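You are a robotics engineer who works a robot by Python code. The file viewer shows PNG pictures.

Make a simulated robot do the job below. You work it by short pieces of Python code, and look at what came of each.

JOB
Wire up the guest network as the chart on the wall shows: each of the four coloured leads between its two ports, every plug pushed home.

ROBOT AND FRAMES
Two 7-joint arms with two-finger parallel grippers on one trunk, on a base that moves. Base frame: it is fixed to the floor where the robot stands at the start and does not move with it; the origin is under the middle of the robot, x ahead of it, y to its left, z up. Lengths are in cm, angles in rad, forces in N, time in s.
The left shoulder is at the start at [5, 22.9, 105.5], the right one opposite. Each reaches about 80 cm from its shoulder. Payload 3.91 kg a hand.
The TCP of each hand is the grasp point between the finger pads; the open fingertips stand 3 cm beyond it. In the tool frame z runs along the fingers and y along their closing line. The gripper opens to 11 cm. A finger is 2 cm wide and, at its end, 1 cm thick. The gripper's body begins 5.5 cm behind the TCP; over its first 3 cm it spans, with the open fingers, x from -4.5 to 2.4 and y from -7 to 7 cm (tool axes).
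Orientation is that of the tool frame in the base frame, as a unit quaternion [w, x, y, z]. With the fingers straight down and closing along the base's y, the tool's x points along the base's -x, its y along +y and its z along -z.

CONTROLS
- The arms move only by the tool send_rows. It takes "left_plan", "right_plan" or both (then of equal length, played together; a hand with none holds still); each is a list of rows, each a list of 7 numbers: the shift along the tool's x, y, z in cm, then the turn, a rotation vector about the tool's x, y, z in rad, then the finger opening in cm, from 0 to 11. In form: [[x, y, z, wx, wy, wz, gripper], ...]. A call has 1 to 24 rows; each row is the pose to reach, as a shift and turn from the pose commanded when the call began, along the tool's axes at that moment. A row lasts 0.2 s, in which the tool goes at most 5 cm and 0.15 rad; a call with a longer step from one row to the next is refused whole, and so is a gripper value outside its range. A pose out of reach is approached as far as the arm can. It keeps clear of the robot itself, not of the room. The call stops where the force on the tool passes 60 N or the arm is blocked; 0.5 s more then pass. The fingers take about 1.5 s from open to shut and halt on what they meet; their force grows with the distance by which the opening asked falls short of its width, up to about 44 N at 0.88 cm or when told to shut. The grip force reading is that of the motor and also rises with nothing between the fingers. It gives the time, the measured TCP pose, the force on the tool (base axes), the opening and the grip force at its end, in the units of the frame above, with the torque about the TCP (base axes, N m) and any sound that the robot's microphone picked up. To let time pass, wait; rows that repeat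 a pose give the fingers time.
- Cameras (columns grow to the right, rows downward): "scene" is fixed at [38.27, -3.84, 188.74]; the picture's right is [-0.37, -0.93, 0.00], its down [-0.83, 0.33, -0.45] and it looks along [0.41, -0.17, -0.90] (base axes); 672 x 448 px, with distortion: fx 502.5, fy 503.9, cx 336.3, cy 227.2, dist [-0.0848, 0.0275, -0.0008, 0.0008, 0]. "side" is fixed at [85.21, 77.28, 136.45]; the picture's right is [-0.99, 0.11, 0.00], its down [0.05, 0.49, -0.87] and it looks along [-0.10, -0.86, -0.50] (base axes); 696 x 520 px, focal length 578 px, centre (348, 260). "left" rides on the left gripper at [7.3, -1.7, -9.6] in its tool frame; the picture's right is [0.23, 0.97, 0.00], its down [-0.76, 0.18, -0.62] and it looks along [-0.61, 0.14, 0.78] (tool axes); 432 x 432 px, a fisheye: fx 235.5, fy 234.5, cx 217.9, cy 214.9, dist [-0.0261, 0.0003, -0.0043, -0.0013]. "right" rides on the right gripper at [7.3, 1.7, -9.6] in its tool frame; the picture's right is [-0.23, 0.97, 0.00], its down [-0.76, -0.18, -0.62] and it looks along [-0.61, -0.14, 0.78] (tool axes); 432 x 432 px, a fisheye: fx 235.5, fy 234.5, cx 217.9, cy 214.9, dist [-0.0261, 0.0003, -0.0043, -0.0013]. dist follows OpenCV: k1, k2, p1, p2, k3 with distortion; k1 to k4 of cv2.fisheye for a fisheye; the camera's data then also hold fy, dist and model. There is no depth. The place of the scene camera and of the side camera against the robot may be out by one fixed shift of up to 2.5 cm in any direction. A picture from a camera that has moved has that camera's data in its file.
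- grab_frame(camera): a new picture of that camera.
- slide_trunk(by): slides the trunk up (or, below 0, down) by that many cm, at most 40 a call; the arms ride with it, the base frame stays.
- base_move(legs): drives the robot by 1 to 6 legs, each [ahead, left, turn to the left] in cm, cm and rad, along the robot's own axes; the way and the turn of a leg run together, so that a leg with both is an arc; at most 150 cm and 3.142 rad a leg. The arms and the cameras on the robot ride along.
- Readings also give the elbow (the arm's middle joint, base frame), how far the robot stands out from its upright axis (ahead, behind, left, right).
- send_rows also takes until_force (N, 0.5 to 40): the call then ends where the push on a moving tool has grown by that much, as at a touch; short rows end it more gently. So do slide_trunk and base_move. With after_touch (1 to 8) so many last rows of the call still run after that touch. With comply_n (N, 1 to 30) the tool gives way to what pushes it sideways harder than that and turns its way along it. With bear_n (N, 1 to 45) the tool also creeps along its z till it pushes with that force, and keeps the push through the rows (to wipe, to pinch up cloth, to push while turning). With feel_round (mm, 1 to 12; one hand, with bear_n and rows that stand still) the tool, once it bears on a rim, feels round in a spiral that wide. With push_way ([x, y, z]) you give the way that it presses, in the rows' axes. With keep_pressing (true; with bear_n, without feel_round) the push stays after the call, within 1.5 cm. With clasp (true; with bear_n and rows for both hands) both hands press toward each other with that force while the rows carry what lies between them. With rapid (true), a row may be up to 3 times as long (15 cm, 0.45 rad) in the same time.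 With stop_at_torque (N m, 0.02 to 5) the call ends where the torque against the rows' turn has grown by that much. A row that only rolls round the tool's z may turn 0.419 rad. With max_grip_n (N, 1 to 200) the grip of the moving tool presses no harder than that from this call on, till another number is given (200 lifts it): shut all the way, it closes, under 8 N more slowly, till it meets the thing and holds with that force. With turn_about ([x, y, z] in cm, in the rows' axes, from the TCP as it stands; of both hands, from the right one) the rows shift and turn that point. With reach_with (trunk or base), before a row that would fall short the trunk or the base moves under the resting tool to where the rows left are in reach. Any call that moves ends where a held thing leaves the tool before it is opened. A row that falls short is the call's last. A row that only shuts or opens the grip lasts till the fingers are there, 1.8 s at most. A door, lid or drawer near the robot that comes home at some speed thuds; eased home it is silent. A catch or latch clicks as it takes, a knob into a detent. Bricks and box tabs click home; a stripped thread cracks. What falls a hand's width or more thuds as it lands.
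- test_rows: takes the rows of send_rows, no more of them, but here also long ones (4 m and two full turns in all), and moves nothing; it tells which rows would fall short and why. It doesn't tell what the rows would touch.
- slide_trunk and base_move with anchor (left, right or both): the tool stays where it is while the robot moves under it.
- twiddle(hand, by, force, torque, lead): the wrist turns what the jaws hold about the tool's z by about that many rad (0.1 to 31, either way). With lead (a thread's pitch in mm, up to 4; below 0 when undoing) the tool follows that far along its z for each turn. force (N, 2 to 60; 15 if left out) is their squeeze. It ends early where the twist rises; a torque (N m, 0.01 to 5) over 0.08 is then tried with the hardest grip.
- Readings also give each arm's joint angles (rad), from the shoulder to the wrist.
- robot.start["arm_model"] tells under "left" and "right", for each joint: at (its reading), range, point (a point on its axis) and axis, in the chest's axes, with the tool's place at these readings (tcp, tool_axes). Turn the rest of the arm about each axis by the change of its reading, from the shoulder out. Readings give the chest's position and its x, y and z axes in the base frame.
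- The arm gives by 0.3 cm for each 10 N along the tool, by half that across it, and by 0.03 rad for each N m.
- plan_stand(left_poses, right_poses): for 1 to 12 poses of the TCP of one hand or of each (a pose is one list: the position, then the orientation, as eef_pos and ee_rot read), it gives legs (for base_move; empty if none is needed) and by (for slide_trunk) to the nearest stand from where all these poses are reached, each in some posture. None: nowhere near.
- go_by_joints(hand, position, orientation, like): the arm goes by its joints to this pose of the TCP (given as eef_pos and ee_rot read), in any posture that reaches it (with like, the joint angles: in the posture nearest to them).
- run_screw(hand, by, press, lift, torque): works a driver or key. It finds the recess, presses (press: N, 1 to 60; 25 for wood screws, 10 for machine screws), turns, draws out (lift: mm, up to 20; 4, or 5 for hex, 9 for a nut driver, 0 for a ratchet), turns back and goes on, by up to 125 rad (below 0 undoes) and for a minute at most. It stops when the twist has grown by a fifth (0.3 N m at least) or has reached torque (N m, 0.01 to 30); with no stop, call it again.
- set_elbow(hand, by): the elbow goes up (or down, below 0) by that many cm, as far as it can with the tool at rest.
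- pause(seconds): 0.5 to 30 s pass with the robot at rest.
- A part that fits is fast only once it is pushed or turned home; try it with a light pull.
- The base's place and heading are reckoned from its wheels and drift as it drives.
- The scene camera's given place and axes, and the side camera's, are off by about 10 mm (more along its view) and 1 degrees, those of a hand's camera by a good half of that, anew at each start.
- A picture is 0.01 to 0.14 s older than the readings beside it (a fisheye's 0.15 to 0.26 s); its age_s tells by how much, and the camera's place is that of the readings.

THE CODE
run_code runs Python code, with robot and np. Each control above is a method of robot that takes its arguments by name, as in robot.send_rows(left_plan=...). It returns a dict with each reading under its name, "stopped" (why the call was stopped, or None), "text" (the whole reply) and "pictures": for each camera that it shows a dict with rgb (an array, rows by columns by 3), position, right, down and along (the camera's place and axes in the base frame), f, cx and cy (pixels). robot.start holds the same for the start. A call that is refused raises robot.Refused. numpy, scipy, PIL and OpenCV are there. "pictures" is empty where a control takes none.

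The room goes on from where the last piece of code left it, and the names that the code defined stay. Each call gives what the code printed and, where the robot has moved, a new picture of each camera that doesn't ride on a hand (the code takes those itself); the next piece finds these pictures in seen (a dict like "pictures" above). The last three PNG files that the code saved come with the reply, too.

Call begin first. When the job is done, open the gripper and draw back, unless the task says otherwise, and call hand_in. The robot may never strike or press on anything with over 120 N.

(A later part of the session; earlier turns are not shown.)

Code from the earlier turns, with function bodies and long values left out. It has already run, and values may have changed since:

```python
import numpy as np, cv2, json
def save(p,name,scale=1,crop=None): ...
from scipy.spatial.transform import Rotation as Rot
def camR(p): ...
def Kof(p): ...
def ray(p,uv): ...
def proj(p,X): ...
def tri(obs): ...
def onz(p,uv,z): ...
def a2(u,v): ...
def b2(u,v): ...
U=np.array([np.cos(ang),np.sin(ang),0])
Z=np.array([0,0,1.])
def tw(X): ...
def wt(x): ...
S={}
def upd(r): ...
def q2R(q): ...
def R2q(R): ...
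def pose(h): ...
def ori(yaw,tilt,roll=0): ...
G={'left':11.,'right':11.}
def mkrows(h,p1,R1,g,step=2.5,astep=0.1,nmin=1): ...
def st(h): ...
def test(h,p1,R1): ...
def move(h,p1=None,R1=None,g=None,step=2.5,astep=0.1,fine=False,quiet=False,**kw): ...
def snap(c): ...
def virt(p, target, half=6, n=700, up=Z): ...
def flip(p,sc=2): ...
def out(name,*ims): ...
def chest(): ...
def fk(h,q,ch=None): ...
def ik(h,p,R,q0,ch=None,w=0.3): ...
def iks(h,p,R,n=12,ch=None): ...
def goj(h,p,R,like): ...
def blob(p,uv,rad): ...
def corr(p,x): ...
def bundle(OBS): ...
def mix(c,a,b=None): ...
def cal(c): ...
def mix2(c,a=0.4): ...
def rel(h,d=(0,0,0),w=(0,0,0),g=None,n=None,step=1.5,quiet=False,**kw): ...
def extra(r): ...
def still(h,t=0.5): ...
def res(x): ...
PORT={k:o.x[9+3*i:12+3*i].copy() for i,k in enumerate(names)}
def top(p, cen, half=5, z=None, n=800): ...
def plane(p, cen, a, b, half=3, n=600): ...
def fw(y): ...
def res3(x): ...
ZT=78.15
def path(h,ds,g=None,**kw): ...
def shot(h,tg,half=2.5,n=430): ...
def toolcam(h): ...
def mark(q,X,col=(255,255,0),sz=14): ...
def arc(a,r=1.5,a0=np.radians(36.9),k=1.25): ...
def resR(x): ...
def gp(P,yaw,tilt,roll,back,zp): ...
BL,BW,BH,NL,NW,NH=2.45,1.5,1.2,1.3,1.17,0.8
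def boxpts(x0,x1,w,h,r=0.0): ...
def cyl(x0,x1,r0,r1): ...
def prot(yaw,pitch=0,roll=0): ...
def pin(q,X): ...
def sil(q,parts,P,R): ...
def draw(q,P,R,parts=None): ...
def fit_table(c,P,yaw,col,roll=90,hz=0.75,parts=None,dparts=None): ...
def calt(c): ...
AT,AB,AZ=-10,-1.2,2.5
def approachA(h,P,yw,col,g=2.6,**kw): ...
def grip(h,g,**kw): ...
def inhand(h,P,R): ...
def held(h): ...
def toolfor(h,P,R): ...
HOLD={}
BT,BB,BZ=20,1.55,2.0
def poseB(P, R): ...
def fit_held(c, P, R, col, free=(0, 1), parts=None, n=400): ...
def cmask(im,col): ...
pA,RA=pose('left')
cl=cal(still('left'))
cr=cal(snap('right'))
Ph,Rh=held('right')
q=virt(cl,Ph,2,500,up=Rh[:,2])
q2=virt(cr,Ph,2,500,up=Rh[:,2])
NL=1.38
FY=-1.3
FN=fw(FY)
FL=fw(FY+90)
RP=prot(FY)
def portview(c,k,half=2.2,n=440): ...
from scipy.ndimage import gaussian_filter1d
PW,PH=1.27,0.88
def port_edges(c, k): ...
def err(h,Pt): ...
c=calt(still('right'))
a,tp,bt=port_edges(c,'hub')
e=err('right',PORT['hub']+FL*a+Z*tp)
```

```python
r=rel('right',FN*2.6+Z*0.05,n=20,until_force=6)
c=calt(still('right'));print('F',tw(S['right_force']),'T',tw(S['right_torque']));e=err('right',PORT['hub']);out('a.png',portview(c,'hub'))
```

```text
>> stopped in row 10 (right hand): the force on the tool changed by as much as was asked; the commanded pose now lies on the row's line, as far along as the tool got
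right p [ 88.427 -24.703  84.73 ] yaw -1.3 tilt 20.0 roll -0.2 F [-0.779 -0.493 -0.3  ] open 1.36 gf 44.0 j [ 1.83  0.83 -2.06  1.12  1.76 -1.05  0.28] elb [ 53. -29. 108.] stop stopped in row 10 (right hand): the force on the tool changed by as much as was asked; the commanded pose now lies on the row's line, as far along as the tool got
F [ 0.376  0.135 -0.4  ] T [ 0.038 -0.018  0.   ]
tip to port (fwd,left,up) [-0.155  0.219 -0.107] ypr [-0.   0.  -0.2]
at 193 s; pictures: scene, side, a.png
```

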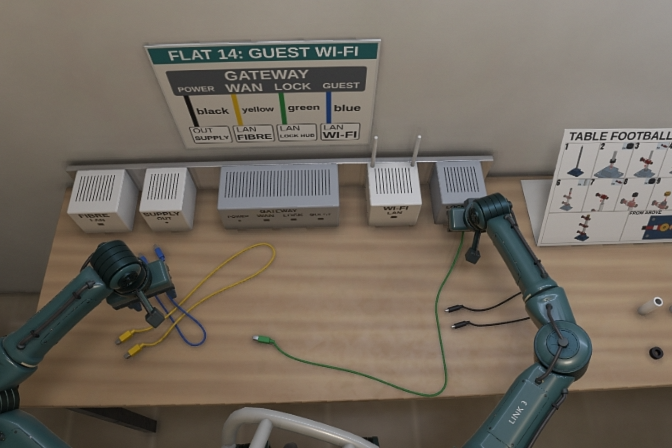

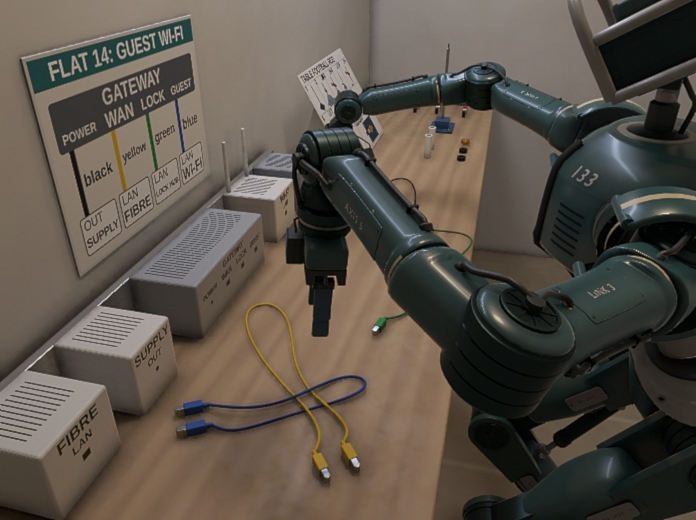

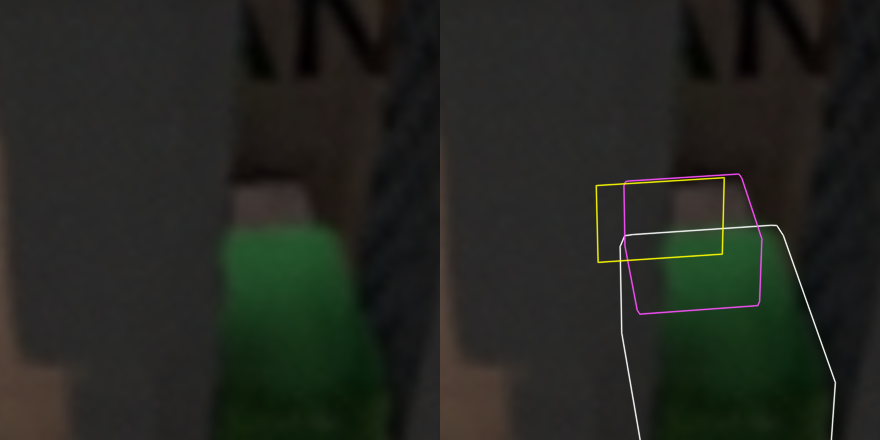

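```python
rel('right',-FN*0.3,quiet=True);rel('right',FL*0.2)
c=calt(still('right'));e=err('right',PORT['hub']);im1=portview(c,'hub',1.5,300)
r=rel('right',FN*1.9,n=16,until_force=6)
c=calt(still('right'));print('F',tw(S['right_force']),'T',tw(S['right_torque']));e=err('right',PORT['hub']);out('a.png',im1,portview(c,'hub',1.5,300))
```

```text
right p [ 88.161 -24.289  84.63 ] yaw -1.3 tilt 20.1 roll -0.2 F [-0.854  0.012 -0.3  ] open 1.36 gf 43.7 j [ 1.83  0.83 -2.07  1.14  1.75 -1.04  0.3 ] elb [ 52. -29. 108.] stop None
tip to port (fwd,left,up) [ 0.107 -0.189 -0.025] ypr [-0.  -0.1 -0.2]
   >> stopped in row 4 (right hand): the force on the tool changed by as much as was asked; the commanded pose now lies on the row's line, as far along as the tool got
right p [ 88.213 -24.344  84.69 ] yaw -1.2 tilt 19.8 roll -0.2 F [-1.487 -0.003 -0.2  ] open 1.36 gf 43.7 j [ 1.83  0.83 -2.06  1.13  1.76 -1.05  0.29] elb [ 53. -29. 108.] stop stopped in row 4 (right hand): the force on the tool changed by as much as was asked; the commanded pose now lies on the row's line, as far along as the tool got
F [-0.617 -0.647  0.7  ] T [-0.007  0.019  0.   ]
tip to port (fwd,left,up) [ 0.071 -0.141 -0.059] ypr [ 0.1  0.2 -0.2]
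at 196 s; pictures: scene, side, a.png
```

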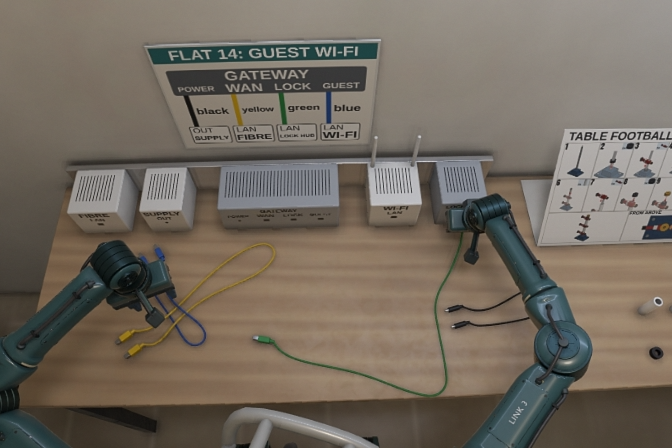

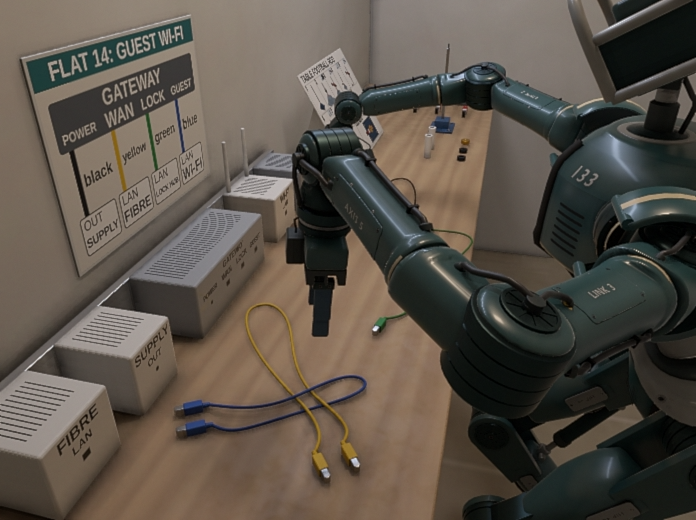

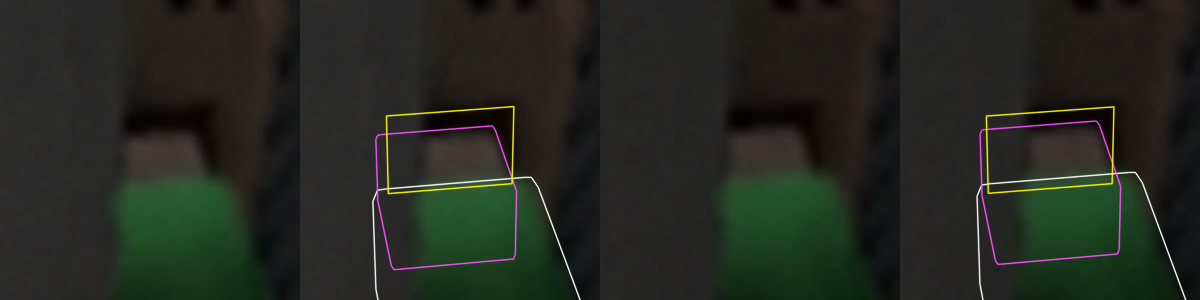

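```python
def feel(h,bear=12,mm=3,n=3):
    p0,R0=pose(h)
    r=upd(robot.send_rows(**{h+'_plan':[[0,0,0,0,0,0,float(G[h])]]*n},bear_n=bear,feel_round=mm,push_way=[float(x) for x in R0.T@FN]));extra(r);st(h);return r
rel('right',-FL*0.1,quiet=True)
r=feel('right')
c=calt(still('right'));print('F',tw(S['right_force']),'T',tw(S['right_torque']),S['clock']);e=err('right',PORT['hub']);out('a.png',portview(c,'hub',2,400))
```

```text
>> the right tool went since the first touch: [0.68, -0.26, 0.11]
   >> stopped in row 3 (right hand): it sank and bears again, or is held from two sides; the commanded pose is now the measured one
right p [ 89.292 -24.509  85.01 ] yaw -1.5 tilt 18.2 roll -0.2 F [-1.788 -0.643  1.4  ] open 1.36 gf 44.4 j [ 1.8   0.77 -2.03  1.01  1.79 -1.1   0.23] elb [ 54. -28. 107.] stop stopped in row 3 (right hand): it sank and bears again, or is held from two sides; the commanded pose is now the measured one
F [-0.102  0.282  1.   ] T [ 0.017 -0.047 -0.04 ] 201.0
tip to port (fwd,left,up) [-0.956  0.019 -0.277] ypr [-0.2  1.8 -0.2]
at 201 s; pictures: scene, side, a.png
```

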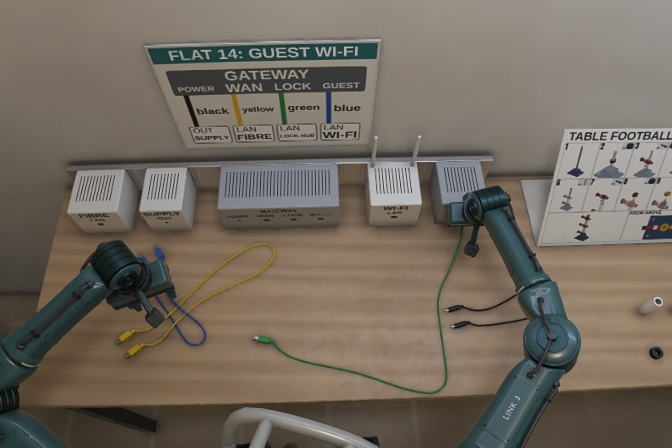

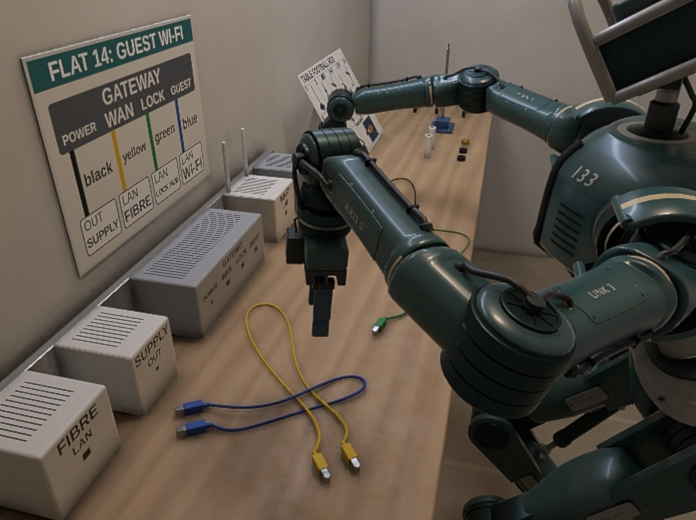

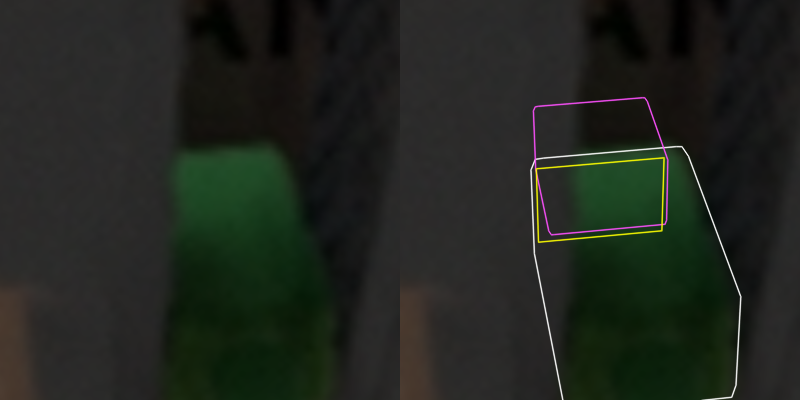

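```python
for i in range(6):
    r=rel('right',FN*0.12,quiet=True);r=upd(robot.pause(seconds=0.5));extra(r)
    F=tw(S['right_force']);print(pose('right')[0],'F',F,'T',tw(S['right_torque']));e=err('right',PORT['hub'])
    if F@FN<-18:break
c=calt(snap('right'));out('a.png',portview(c,'hub',2,400))
```

```text
[ 89.305 -24.515  85.03 ] F [-6.123  0.774  2.3  ] T [0.009 0.003 0.   ]
tip to port (fwd,left,up) [-0.957  0.022 -0.275] ypr [-0.2  2.2 -0.2]
[ 89.315 -24.511  85.04 ] F [-8.246 -0.415  2.7  ] T [ 0.025  0.02  -0.02 ]
tip to port (fwd,left,up) [-0.967  0.03  -0.286] ypr [-0.3  2.2 -0.3]
   >> heard: snap
[ 89.414 -24.433  84.95 ] F [-9.22   1.998  2.6  ] T [0.04  0.067 0.04 ]
tip to port (fwd,left,up) [-1.06  -0.067 -0.189] ypr [-0.1  2.3 -0.2]
[ 89.662 -24.503  84.88 ] F [-9.548  1.136  4.6  ] T [0.008 0.067 0.02 ]
tip to port (fwd,left,up) [-1.314  0.002 -0.125] ypr [-0.2  2.2 -0.2]
[ 89.675 -24.509  84.89 ] F [-13.899   0.528   4.1  ] T [0.019 0.124 0.03 ]
tip to port (fwd,left,up) [-1.314 -0.001 -0.113] ypr [-0.   2.5 -0.1]
[ 89.675 -24.509  84.89 ] F [-17.658   0.345   5.5  ] T [0.032 0.118 0.02 ]
tip to port (fwd,left,up) [-1.314 -0.001 -0.113] ypr [-0.   2.5 -0.1]
at 207 s; pictures: scene, side, a.png
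```

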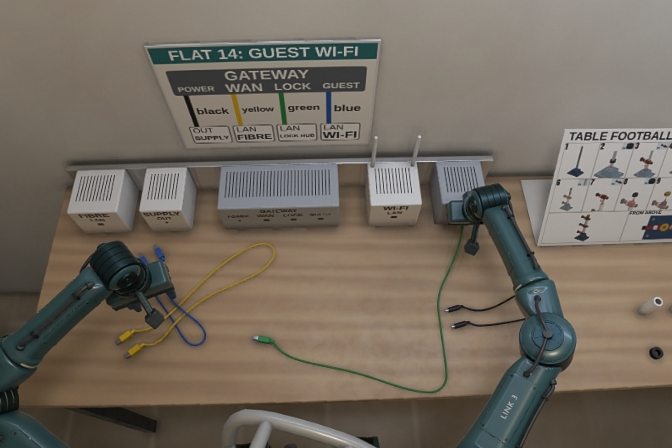

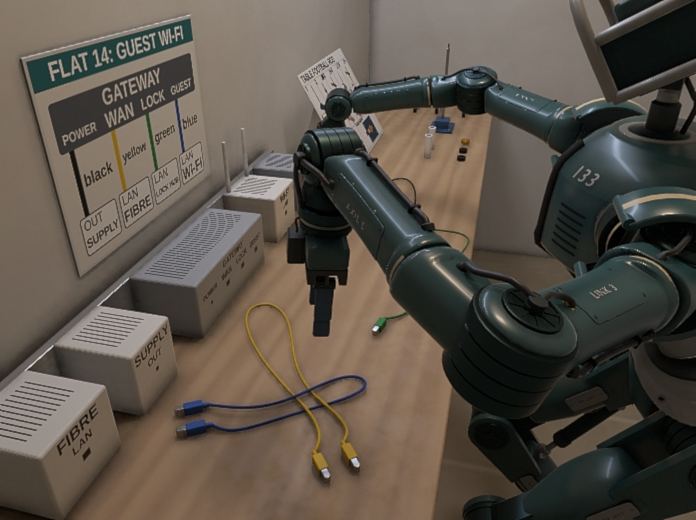

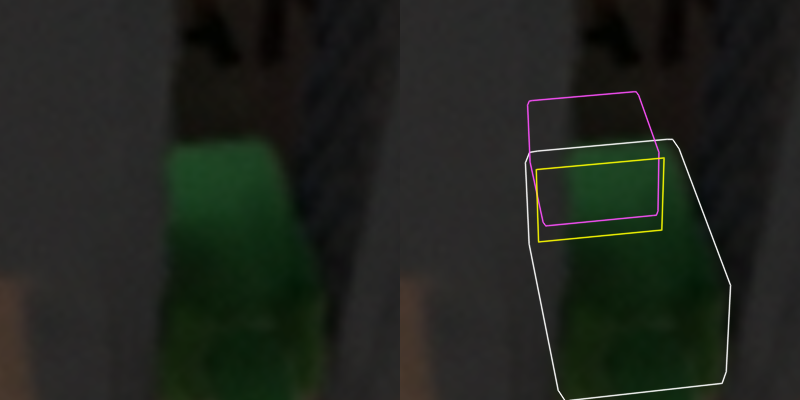

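```python
def unload(h):
    for i in range(3):
        upd(robot.pause(seconds=0.6));F=tw(S[h+'_force'])
        if np.linalg.norm(F)<3.5:break
        rel(h,F*0.018,quiet=True)
    print('F before opening',F)
def release(h,g=3.2):
    unload(h);grip(h,g);p,R=pose(h);rel(h,-R[:,2]*4.5,step=1.2)
release('right')
rel('right',-FN*1+FL*5,w=[0,0,-30],g=9)
c=cal(still('right'));out('a.png',virt(c,PORT['hub'],4,500),flip(c,500/432))
```

```text
F before opening [-2.645  0.855  0.4  ]
right p [ 89.562 -24.55   84.83 ] yaw -1.5 tilt 18.0 roll -0.4 F [ 0.376  0.135 -0.1  ] open 3.18 gf 0.1 j [ 1.78  0.76 -2.02  0.98  1.8  -1.11  0.22] elb [ 54. -27. 107.] stop None
right p [ 88.217 -24.534  89.37 ] yaw -1.5 tilt 18.1 roll -0.3 F [-0.651 -0.553  0.   ] open 3.18 gf 0.2 j [ 1.88  0.81 -2.    1.08  1.77 -1.19  0.26] elb [ 53. -29. 109.] stop None
right p [ 87.39 -19.22  89.41] yaw -31.5 tilt 18.0 roll -0.3 F [ 0.222 -0.026 -0.4  ] open 9.04 gf 0.0 j [ 1.96  0.7  -2.12  1.21  1.68 -1.24  1.02] elb [ 54. -26. 111.] stop None
at 214 s; pictures: scene, side, a.png
```

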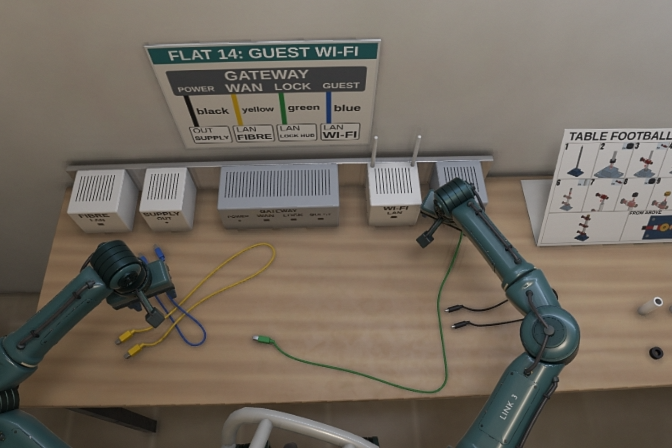

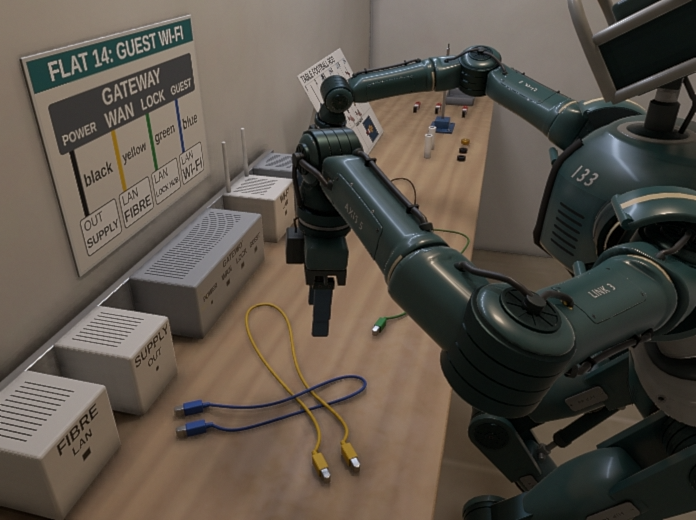

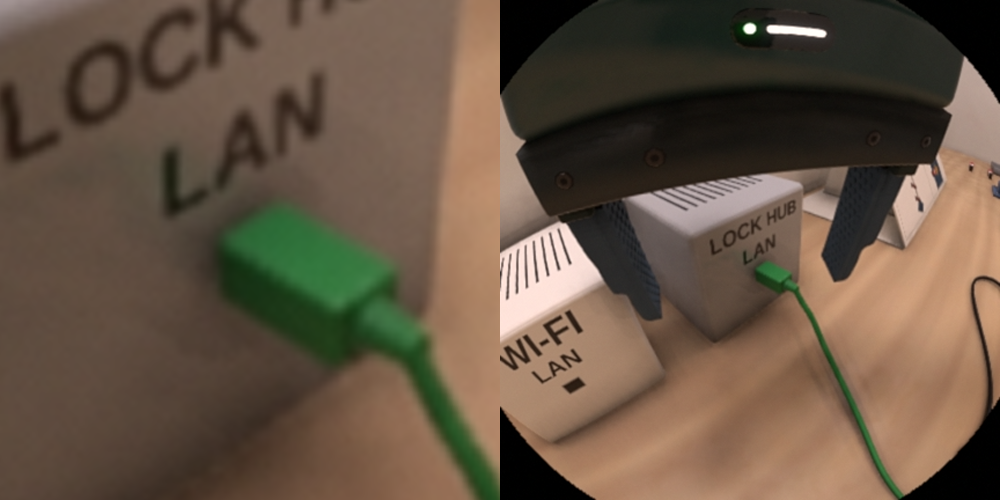

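```python
move('right',[78,-12,93],ori(0,15),g=3)
move('left',[68,50,97],ori(0,15),g=4)
move('right',[68,12,90],ori(50,0))
P=np.array([65.8,23.2,ZT+.75]);yw=78
p,R=gp(P,yw,AT,0,AB,AZ);move('right',p+Z*3,R,g=3.0,fine=True)
c=calt(still('right'));P,yw,im0=fit_table(c,P,yw,'green')
P,yw,im=approachA('right',P,yw,'green');out('a.png',im0,im)
```

```text
right p [ 78.043 -12.348  92.96 ] yaw 0.0 tilt 15.1 roll -0.2 F [-0.109  0.598  0.   ] open 3.06 gf 0.1 j [ 2.12  0.89 -2.05  1.7   1.72 -1.3   0.74] elb [ 49. -30. 113.] stop None
left p [67.867 49.901 97.04 ] yaw -0.4 tilt 15.3 roll 0.0 F [ 0.196 -0.248 -0.9  ] open 3.93 gf 0.0 j [ 1.84  1.29 -1.45  2.    1.62 -1.68  0.7 ] elb [ 41.  67. 106.] stop None
right p [67.839 12.155 90.02 ] yaw 50.3 tilt -0.0 roll 0.4 F [-0.335 -0.546 -0.1  ] open 3.06 gf 0.0 j [ 1.99  0.34 -1.87  1.74  1.94 -1.36  0.43] elb [ 58. -16. 115.] stop None
right p [66.18  24.746 84.42 ] yaw 78.1 tilt -9.7 roll -0.2 F [-0.116  0.915  0.5  ] open 3.06 gf 0.2 j [ 1.83 -0.16 -1.88  1.32  1.93 -1.48  0.04] elb [ 60.  -1. 110.] stop None
plug [65.503 23.551 78.9  ] yaw 77.2 cost 0.02
plug [65.609 23.59  78.9  ] yaw 77.2 cost 0.04
right p [65.817 25.253 81.45 ] yaw 77.2 tilt -9.8 roll 0.5 F [ 0.068 -0.188  0.1  ] open 2.59 gf 0.1 j [ 1.78 -0.18 -1.9   1.31  1.89 -1.44  0.06] elb [ 60.   0. 109.] stop None
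plug [65.609 23.678 78.9  ] yaw 77.1 cost 0.04
left to go (fwd,left,up) [ 0.05 -0.15 -0.12]
at 224 s; pictures: scene, side, a.png
```

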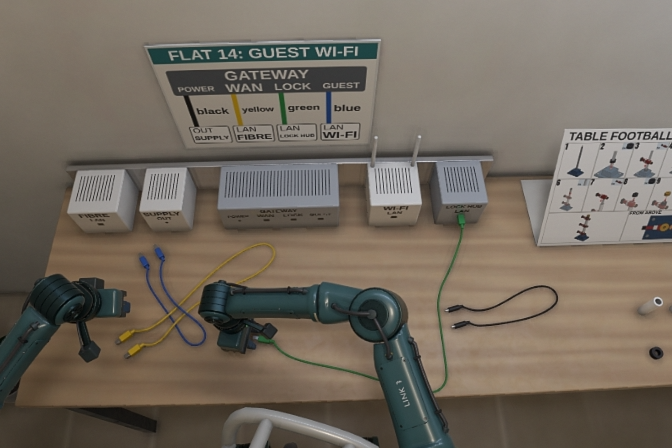

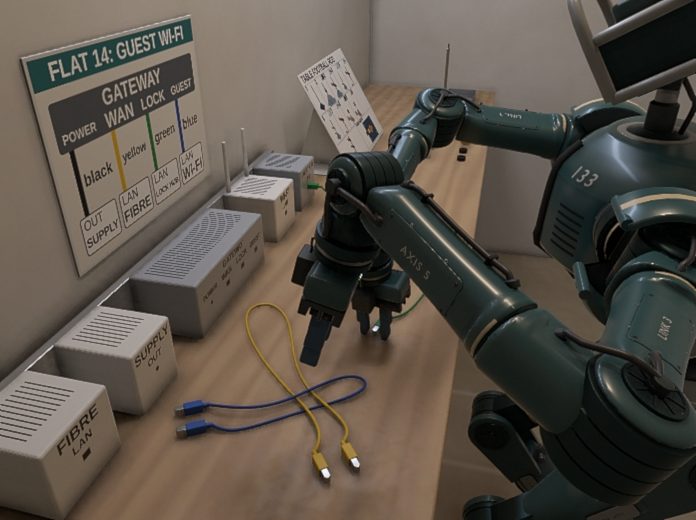

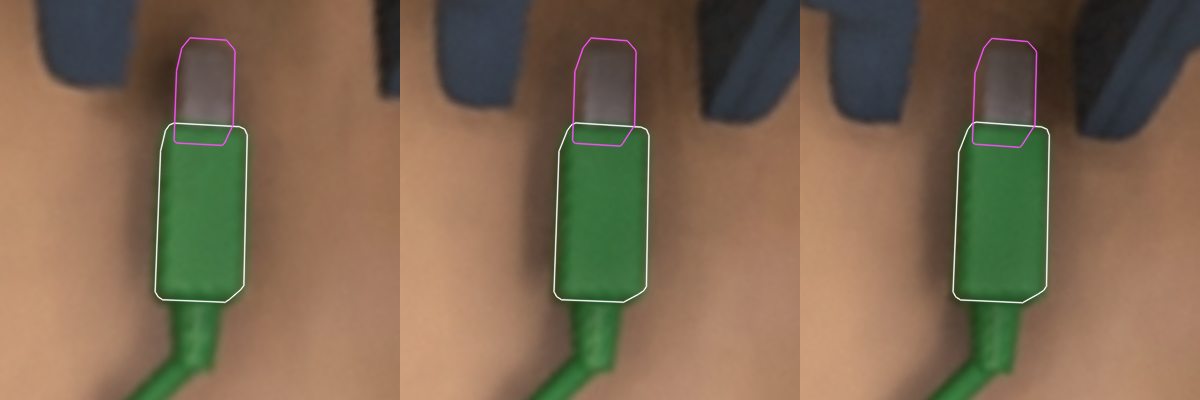

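```python
OTH={'left':'right','right':'left'}
def takeA(h,P,yw,lift=4):
    sg=1 if h=='left' else -1
    HOLD[h]=(inhand(h,P,np.eye(3))[0]*[1,0,1],ori(0,AT).T@prot(0,0,90*sg))
    grip(h,1.3);grip(h,0,max_grip_n=35)
    assert 0.55<S[h+'_opening']<0.85,'opening'
    rel(h,Z*lift,step=1,quiet=True)
    c=calt(still(h));Ph,Rh=held(h);return draw(virt(c,Ph,3,300,up=-c['tool'][1][:,0]),Ph,Rh)
def offer(a,H,HY):
    sg=1 if a=='left' else -1;b=OTH[a]
    t=test(a,*toolfor(a,H,prot(HY,0,45*sg)));assert 'every row' in t,t
    move(a,*toolfor(a,H,prot(HY,0,45*sg)),step=1.5,astep=0.08,fine=True)
    Ph,Rh=held(a);pB,RB=poseB(Ph,Rh)
    t=test(b,pB-7*RB[:,2],RB);assert 'every row' in t,t
    move(b,pB-7*RB[:,2],RB,g=3.2,fine=True)
def reachB(b,col):
    Ph,Rh=held(OTH[b]);pB,RB=poseB(Ph,Rh)
    t=test(b,pB,RB);assert 'every row' in t,t
    r=move(b,pB-2.2*RB[:,2],RB,step=1,until_force=4,quiet=True);assert not r['stopped']
    c=calt(still(b));P2,R2,im1=fit_held(c,Ph,Rh,col);assert np.linalg.norm(P2-Ph)<0.6
    pB,RB=poseB(P2,R2);r=move(b,pB,RB,step=0.5,until_force=4,quiet=True);assert not r['stopped']
    for i in range(4):
        c=calt(still(b));P2,R2,im2=fit_held(c,P2,R2,col);pB,RB=poseB(P2,R2);d=pB-pose(b)[0];dd=R2.T@d;print('to go',dd)
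        if (abs(dd[1])<0.09 and abs(dd[0])<0.15) or i==3:break
        rel(b,d*0.8,quiet=True)
    HOLD[b]=(inhand(b,P2,R2)[0]*[1,0,1],ori(0,BT).T)
    return np.hstack([im1,im2])
def takeB(b):
    a=OTH[b];grip(b,1.9);grip(b,0,max_grip_n=200);assert 1.25<S[b+'_opening']<1.55
    grip(a,2.5);pA,RA=pose(a);Ph,Rh=held(b)
    rel(a,-RA[:,2]*3,step=1,quiet=True);rel(a,Rh[:,0]*4,step=1.5,g=5,quiet=True)
    ca=cal(still(a));cb=calt(snap(b));Ph,Rh=held(b)
    return np.hstack([draw(virt(ca,Ph,2,400,up=Rh[:,2]),Ph,Rh),draw(virt(cb,Ph,2,400,up=Rh[:,2]),Ph,Rh)])
im=takeA('right',P,yw)
offer('right',[74,16,89],0)
im2=reachB('left','green');out('a.png',im2)
```

```text
right p [65.817 25.253 81.48 ] yaw 77.2 tilt -9.8 roll 0.5 F [ 0.094  0.034 -1.   ] open 1.26 gf 0.1 j [ 1.78 -0.18 -1.9   1.31  1.89 -1.44  0.06] elb [ 61.  -0. 108.] stop None
right p [65.817 25.253 81.48 ] yaw 77.2 tilt -9.8 roll 0.5 F [-1.024  0.482  0.6  ] open 0.68 gf 38.4 j [ 1.78 -0.18 -1.9   1.31  1.89 -1.44  0.06] elb [ 61.  -0. 108.] stop None
right p [75.774 14.115 90.89 ] yaw 0.2 tilt -13.8 roll 44.8 F [ 0.215  0.29  -0.4  ] open 0.68 gf 38.5 j [ 1.66  0.52 -1.67  1.41  2.36 -1.09  0.62] elb [ 59. -21. 105.] stop None
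left p [69.688 21.937 94.99 ] yaw 0.2 tilt 27.0 roll -44.7 F [0.598 0.109 0.4  ] open 3.16 gf 0.1 j [ 1.61  0.92 -1.45  2.13  1.54 -0.85  1.41] elb [ 51.  62. 104.] stop None
fit shift [-0.036  0.187] cost 0.10
fit shift [ 0.101 -0.135] cost 0.12
to go [-0.059  0.057 -0.065]
at 241 s; pictures: scene, side, a.png
```

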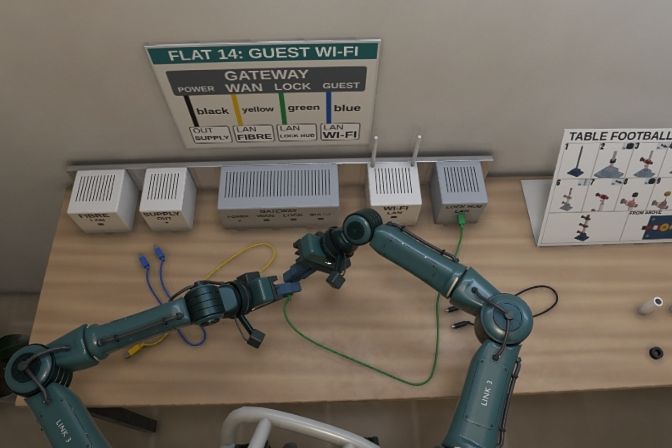

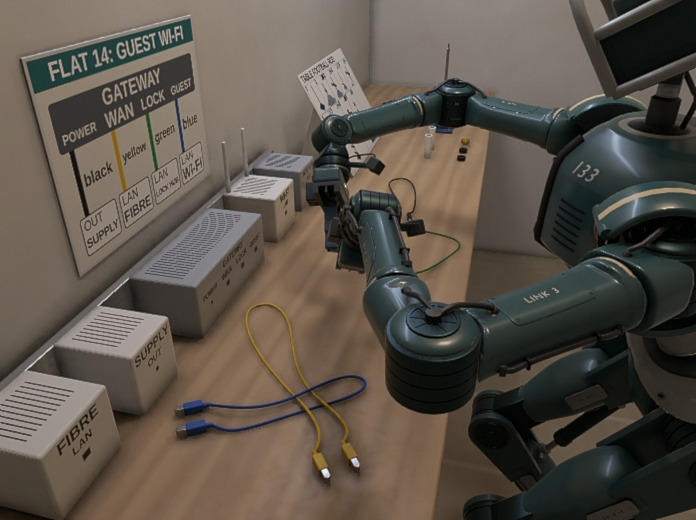

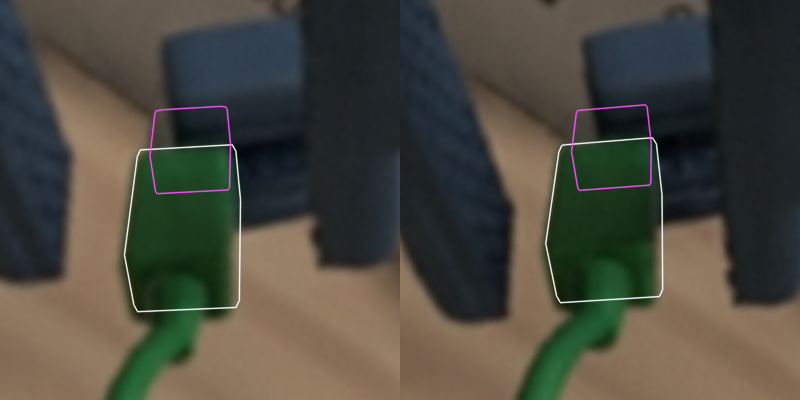

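```python
im=takeB('left')
move('right',[74,-4,96],ori(0,0,15),quiet=True);move('right',[70,-14,96],ori(0,15))
def toport(h,k,via=None):
    sg=1 if h=='right' else -1
    if via is not None: move(h,*toolfor(h,via,RP),step=1.5,astep=0.08,quiet=True)
    move(h,*toolfor(h,PORT[k]-FN*7+Z*2,RP),step=1.5,astep=0.08,quiet=True)
    move(h,*toolfor(h,PORT[k]-FN*(NL+2)+FL*0.5*sg,RP),step=1,fine=True)
    c=calt(still(h));a,tp,bt=port_edges(c,k);e=err(h,PORT[k]+FL*a+Z*(tp+bt)/2);return e,portview(c,k,2,400)
e,im2=toport('left','lock',[77,16,87]);out('a.png',im,im2)
```

```text
left p [72.065 17.309 90.45 ] yaw -0.0 tilt 27.6 roll -45.1 F [0.598 0.109 0.6  ] open 1.94 gf 0.0 j [ 1.51  0.75 -1.52  2.02  1.34 -0.77  1.5 ] elb [ 55.  58. 102.] stop None
left p [72.073 17.344 90.41 ] yaw 0.3 tilt 27.4 roll -45.0 F [0.32  1.178 0.   ] open 1.37 gf 44.6 j [ 1.51  0.75 -1.52  2.02  1.34 -0.77  1.5 ] elb [ 55.  58. 102.] stop None
right p [75.626 14.232 90.93 ] yaw 0.4 tilt -13.7 roll 44.9 F [0.154 0.162 0.5  ] open 2.48 gf 0.0 j [ 1.65  0.52 -1.68  1.41  2.35 -1.08  0.62] elb [ 58. -21. 106.] stop None
right p [ 70.079 -13.99   96.34 ] yaw -0.0 tilt 15.1 roll -0.4 F [ 0.749 -0.9   -0.3  ] open 4.98 gf 0.1 j [ 2.17  1.13 -1.92  1.99  1.68 -1.48  0.83] elb [ 43. -35. 111.] stop None
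left p [87.224 15.077 84.79 ] yaw -1.2 tilt 20.1 roll -0.2 F [-0.847 -0.305  0.1  ] open 1.37 gf 44.1 j [ 1.63  0.06 -1.71  1.02  1.4  -1.28  0.98] elb [ 62.  38. 105.] stop None
port offset left -0.11 top 0.04 bottom 0.06
tip to port (fwd,left,up) [ 2.026  0.244 -0.031] ypr [ 0.1  0.1 -0.1]
at 257 s; pictures: scene, side, a.png
```

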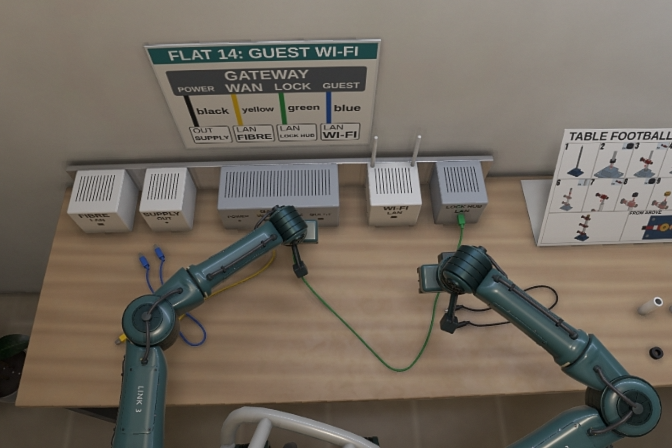

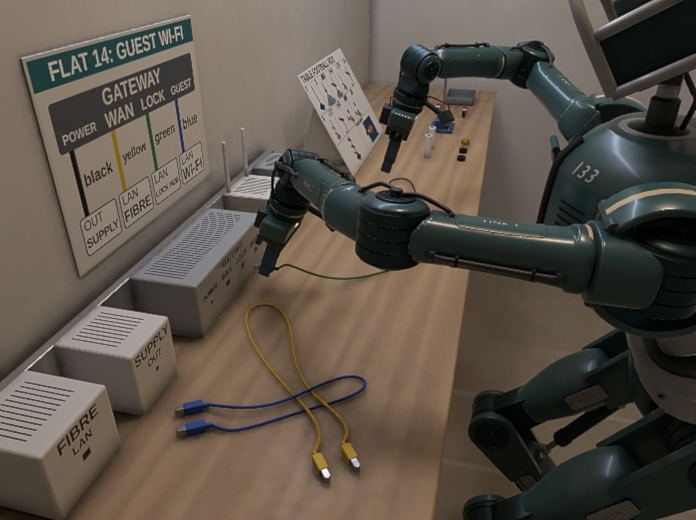

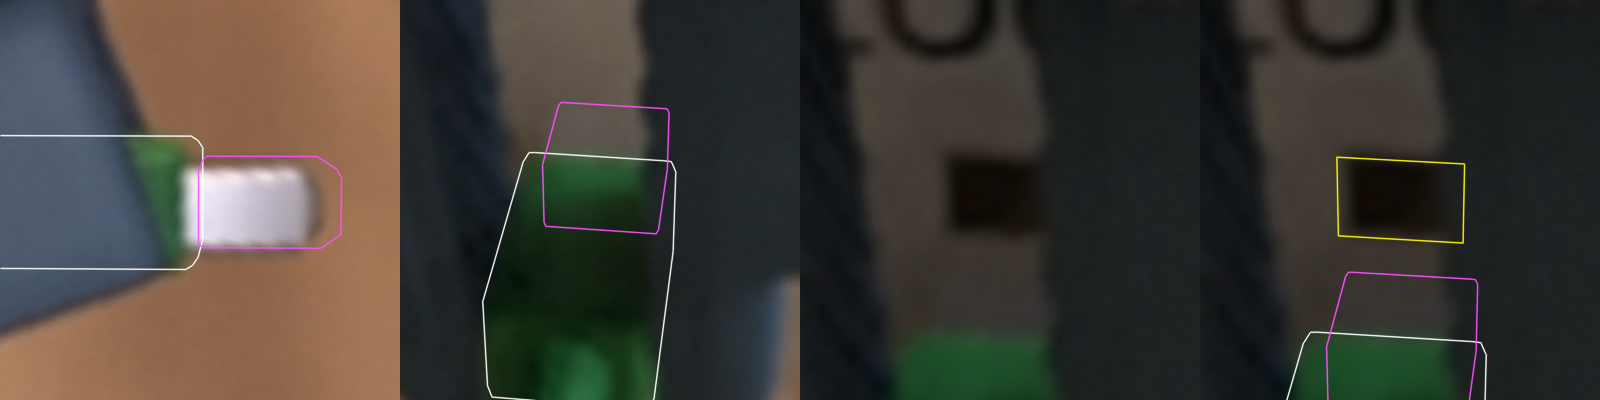

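```python
BB=1.68
def depth(h,k):
    Ph,Rh=held(h);return (Ph+Rh[:,0]*NL-PORT[k])@FN
def home(h,k,fmax=17,nmax=10):
    heard=False
    for i in range(nmax):
        r=rel(h,FN*0.14,quiet=True);heard|='snap' in r['text'];r=upd(robot.pause(seconds=0.5));extra(r);heard|='snap' in r['text']
        F=tw(S[h+'_force']);print('  depth %.2f'%depth(h,k),'F',F.round(1))
        if F@FN<-fmax or abs(F[2])>14 or abs(F@FL)>14:break
    return heard
def insert(h,k,e):
    rel(h,FN*(e[0]-0.3)+FL*e[1]+Z*(e[2]+0.05),step=0.5,quiet=True)
    r=feel(h,12,3);print('depth %.2f'%depth(h,k));return r
r=insert('left','lock',e)
if depth('left','lock')>0.5: home('left','lock')
c=calt(still('left'));e=err('left',PORT['lock']);out('a.png',portview(c,'lock',2,400))
```

```text
>> the left tool went since the first touch: [0.59, -0.27, 0.08]
   >> stopped in row 3 (left hand): it sank and bears again, or is held from two sides; the commanded pose is now the measured one
left p [90.486 15.166 84.78 ] yaw -1.1 tilt 18.2 roll 0.3 F [-1.306  0.381  0.9  ] open 1.37 gf 44.3 j [ 1.6  -0.07 -1.67  0.7   1.44 -1.3   0.77] elb [ 61.  35. 104.] stop stopped in row 3 (left hand): it sank and bears again, or is held from two sides; the commanded pose is now the measured one
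depth 1.17
  depth 1.17 F [-5.6  1.2  1.1]
  depth 1.18 F [-9.2  2.5  2.7]
   >> heard: snap
  depth 1.27 F [-10.    2.3   2.8]
  depth 1.42 F [-11.2   1.5   3.3]
  depth 1.42 F [-14.4   2.4   2.9]
  depth 1.43 F [-19.9   4.9   3.7]
tip to port (fwd,left,up) [-1.427  0.147  0.006] ypr [0.5 2.8 0.7]
at 268 s; pictures: scene, side, a.png
```

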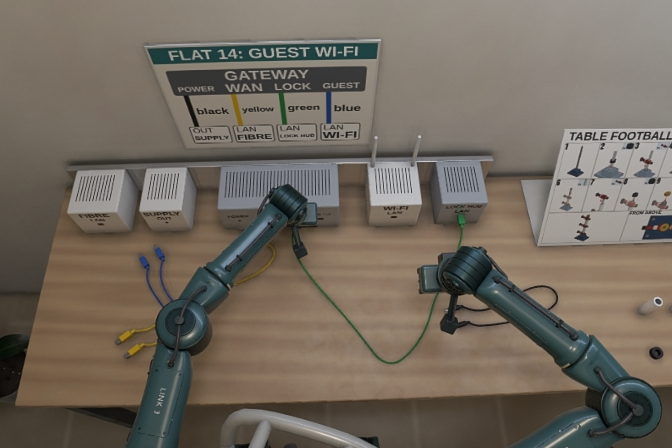

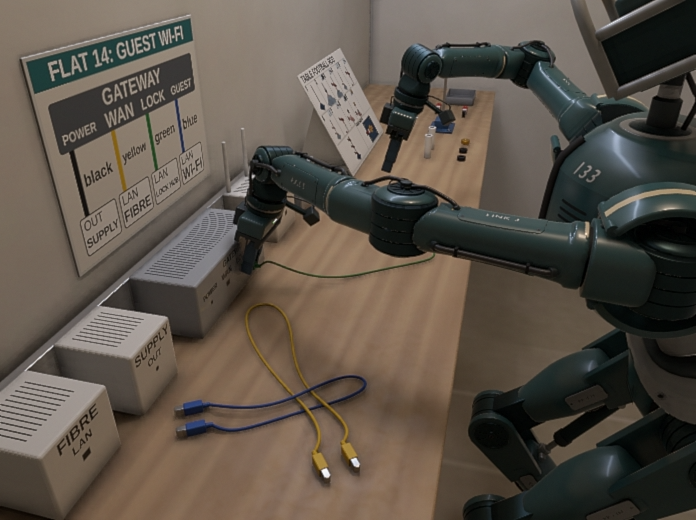

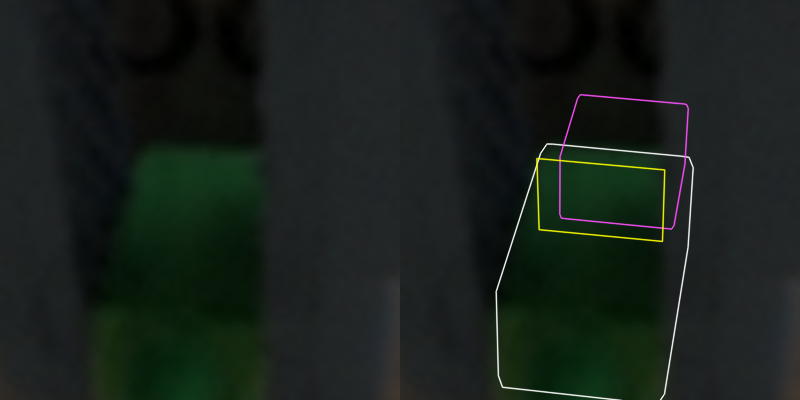

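```python
release('left')
rel('left',-FN*2-FL*0,w=[0,0,25],g=8)
c=cal(still('left'));im0=virt(c,PORT['lock'],4,400)['rgb']
move('left',[80,35,92],ori(20,25),g=3,quiet=True)
P=np.array([88.1,47.9,ZT+.75]);yw=28
p,R=gp(P,yw,30,0,1.3,2.8)
move('left',p+Z*3.5-fw(yw)*2,R,g=5,fine=True)
c=calt(still('left'));P,yw,im1=fit_table(c,P,yw,'blue');out('a.png',im0,im1,flip(c,400/432))
```

```text
F before opening [-2.42  -0.658  1.7  ]
left p [90.892 15.28  84.8  ] yaw -1.0 tilt 18.1 roll 0.4 F [ 0.121  0.256 -1.   ] open 3.16 gf 0.0 j [ 1.59 -0.08 -1.66  0.66  1.44 -1.3   0.75] elb [ 61.  34. 104.] stop None
left p [89.451 15.357 89.16 ] yaw -1.2 tilt 18.1 roll 0.4 F [-0.282 -0.102 -0.1  ] open 3.16 gf 0.0 j [ 1.66 -0.02 -1.62  0.79  1.44 -1.38  0.81] elb [ 62.  36. 106.] stop None
left p [87.627 15.434 89.12 ] yaw 23.8 tilt 17.9 roll 0.4 F [ 0.35  -0.087  0.   ] open 8.02 gf 0.1 j [ 1.7  -0.06 -1.71  0.82  1.46 -1.48  1.3 ] elb [ 62.  35. 107.] stop None
left p [83.992 45.785 84.93 ] yaw 28.1 tilt 30.1 roll 0.1 F [-0.948 -0.022 -0.1  ] open 4.95 gf 0.1 j [ 1.68  0.84 -1.8   1.61  1.12 -1.28  1.36] elb [ 53.  60. 106.] stop None
plug [88.254 48.222 78.9  ] yaw 31.3 cost 0.12
at 280 s; pictures: scene, side, a.png
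```

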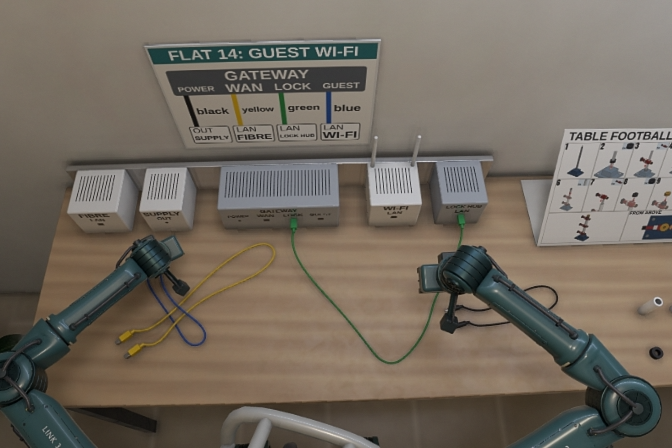

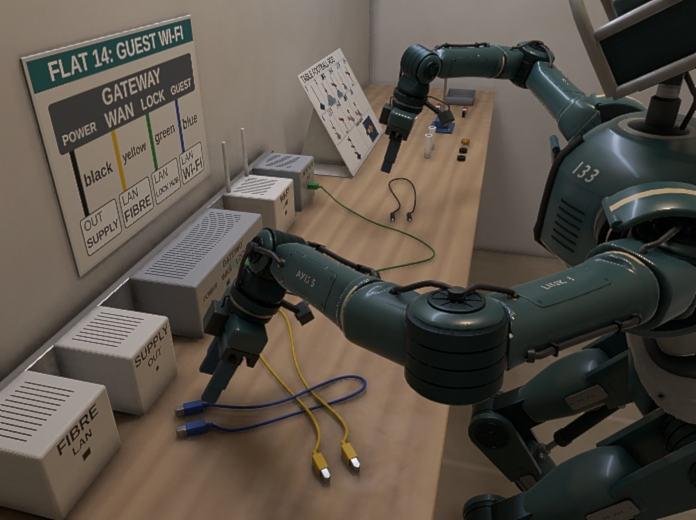

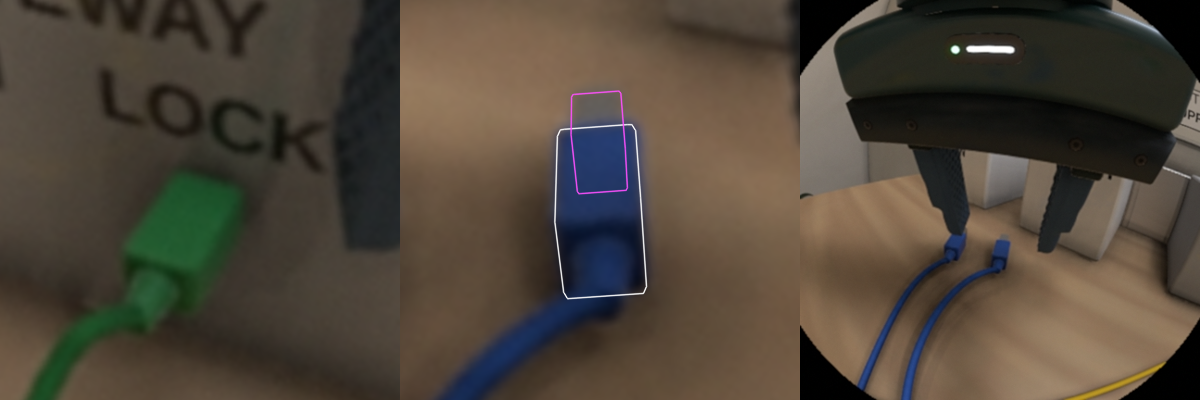

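```python
yw=30
p,R=gp(P,yw,25,0,1.2,2.75)
move('left',p+Z*2,R,g=2.6,step=1,quiet=True)
c=calt(still('left'));P,yw,im1=fit_table(c,P,yw,'blue');p,R=gp(P,yw,25,0,1.2,2.75)
r=move('left',p,R,step=0.5,until_force=4)
HOLD['left']=(inhand('left',P,np.eye(3))[0]*[1,0,1],ori(0,25).T@prot(0,0,90))
grip('left',0,max_grip_n=35)
assert 0.95<S['left_opening']<1.25
rel('left',Z*3.5,step=1,quiet=True)
for P_,y_ in[([84,39,83],0),([79,28,83],-30),([73,17,83],-60)]:
    move('left',*toolfor('left',P_,prot(y_,0,90)),step=1.2,astep=0.06)
out('a.png',virt(snap('scene'),[74,35,78.5],30,800,up=U))
```

```text
plug [88.122 48.199 78.9  ] yaw 32.4 cost 0.11
left p [86.195 47.045 81.33 ] yaw 32.2 tilt 25.0 roll 0.2 F [ 0.083 -0.82  -0.3  ] open 2.57 gf 0.1 j [ 1.62  0.76 -1.81  1.4   1.21 -1.24  1.3 ] elb [ 54.  58. 104.] stop None
left p [86.185 46.925 81.22 ] yaw 32.2 tilt 25.0 roll 0.2 F [-0.941 -0.338 -0.1  ] open 1.16 gf 32.9 j [ 1.61  0.76 -1.81  1.4   1.21 -1.24  1.3 ] elb [ 54.  58. 104.] stop None
left p [81.725 39.114 85.5  ] yaw 0.1 tilt 25.2 roll 0.0 F [-0.237  0.659 -0.7  ] open 1.16 gf 32.5 j [ 1.71  0.84 -1.77  1.71  1.29 -1.18  0.95] elb [ 52.  60. 106.] stop None
left p [77.318 28.911 85.61 ] yaw -29.9 tilt 25.0 roll -0.0 F [-0.869  0.644 -0.7  ] open 1.16 gf 32.6 j [ 1.68  0.76 -1.73  1.85  1.37 -1.1   0.63] elb [ 54.  58. 106.] stop None
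left p [71.585 18.996 85.34 ] yaw -59.8 tilt 25.0 roll 0.1 F [-0.229  0.343 -0.9  ] open 1.16 gf 32.6 j [ 1.68  0.59 -1.71  1.9   1.51 -1.04  0.29] elb [ 57.  54. 106.] stop None
at 292 s; pictures: scene, side, a.png
```

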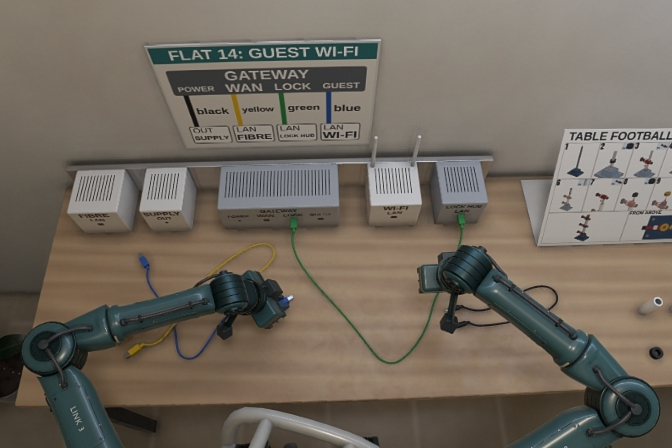

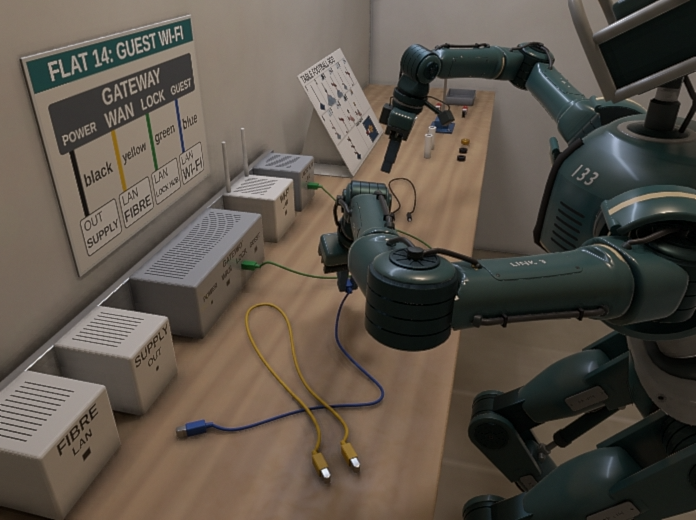

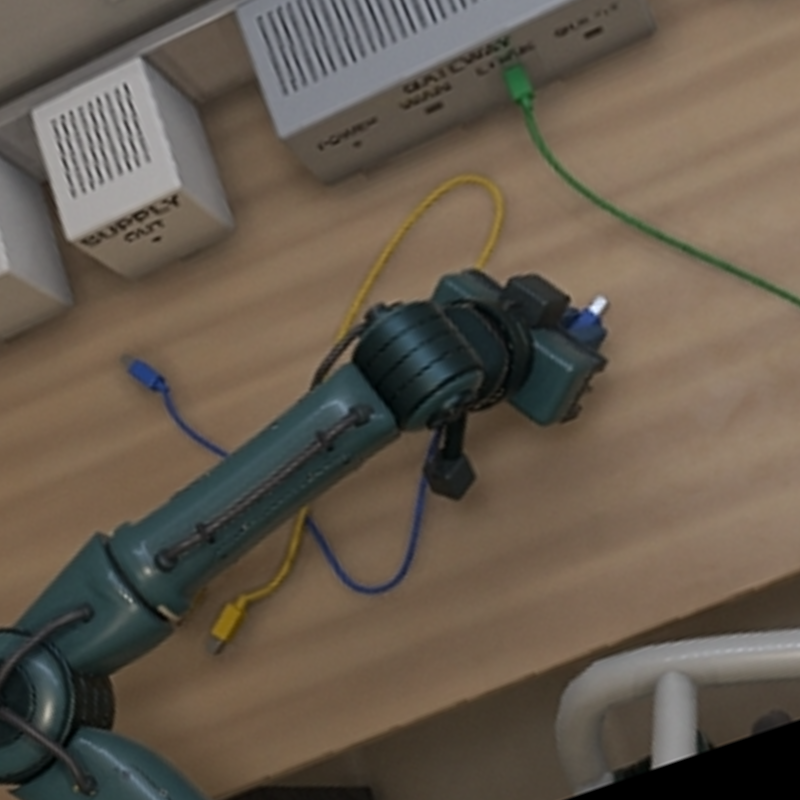

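```python
move('right',[70,-33,100],ori(0,15))
for P_,y_ in[([63,8,83],-85),([58,-2,83],-100)]:
    t=test('left',*toolfor('left',P_,prot(y_,0,90)));print(t)
    if 'every' not in t:break
    move('left',*toolfor('left',P_,prot(y_,0,90)),step=1.0,astep=0.06)
```

```text
right p [ 69.855 -33.018 100.03 ] yaw 0.0 tilt 14.8 roll 0.0 F [-0.456 -0.801  0.5  ] open 4.98 gf 0.2 j [ 2.2   1.38 -1.82  1.61  1.64 -1.67  0.22] elb [ 37. -38. 107.] stop None
every row is in reach
left p [62.85  10.159 85.6  ] yaw -85.5 tilt 25.1 roll -0.1 F [-0.444  0.053  0.6  ] open 1.16 gf 32.8 j [ 1.63  0.38 -1.66  1.96  1.57 -1.05  0.09] elb [ 60.  48. 105.] stop None
every row is in reach
left p [58.246  0.416 85.29 ] yaw -100.0 tilt 25.0 roll -0.4 F [ 0.109 -0.598 -0.6  ] open 1.16 gf 32.4 j [ 1.6   0.06 -1.63  1.76  1.61 -1.07 -0.05] elb [ 62.  38. 104.] stop None
at 300 s; pictures: scene, side
```

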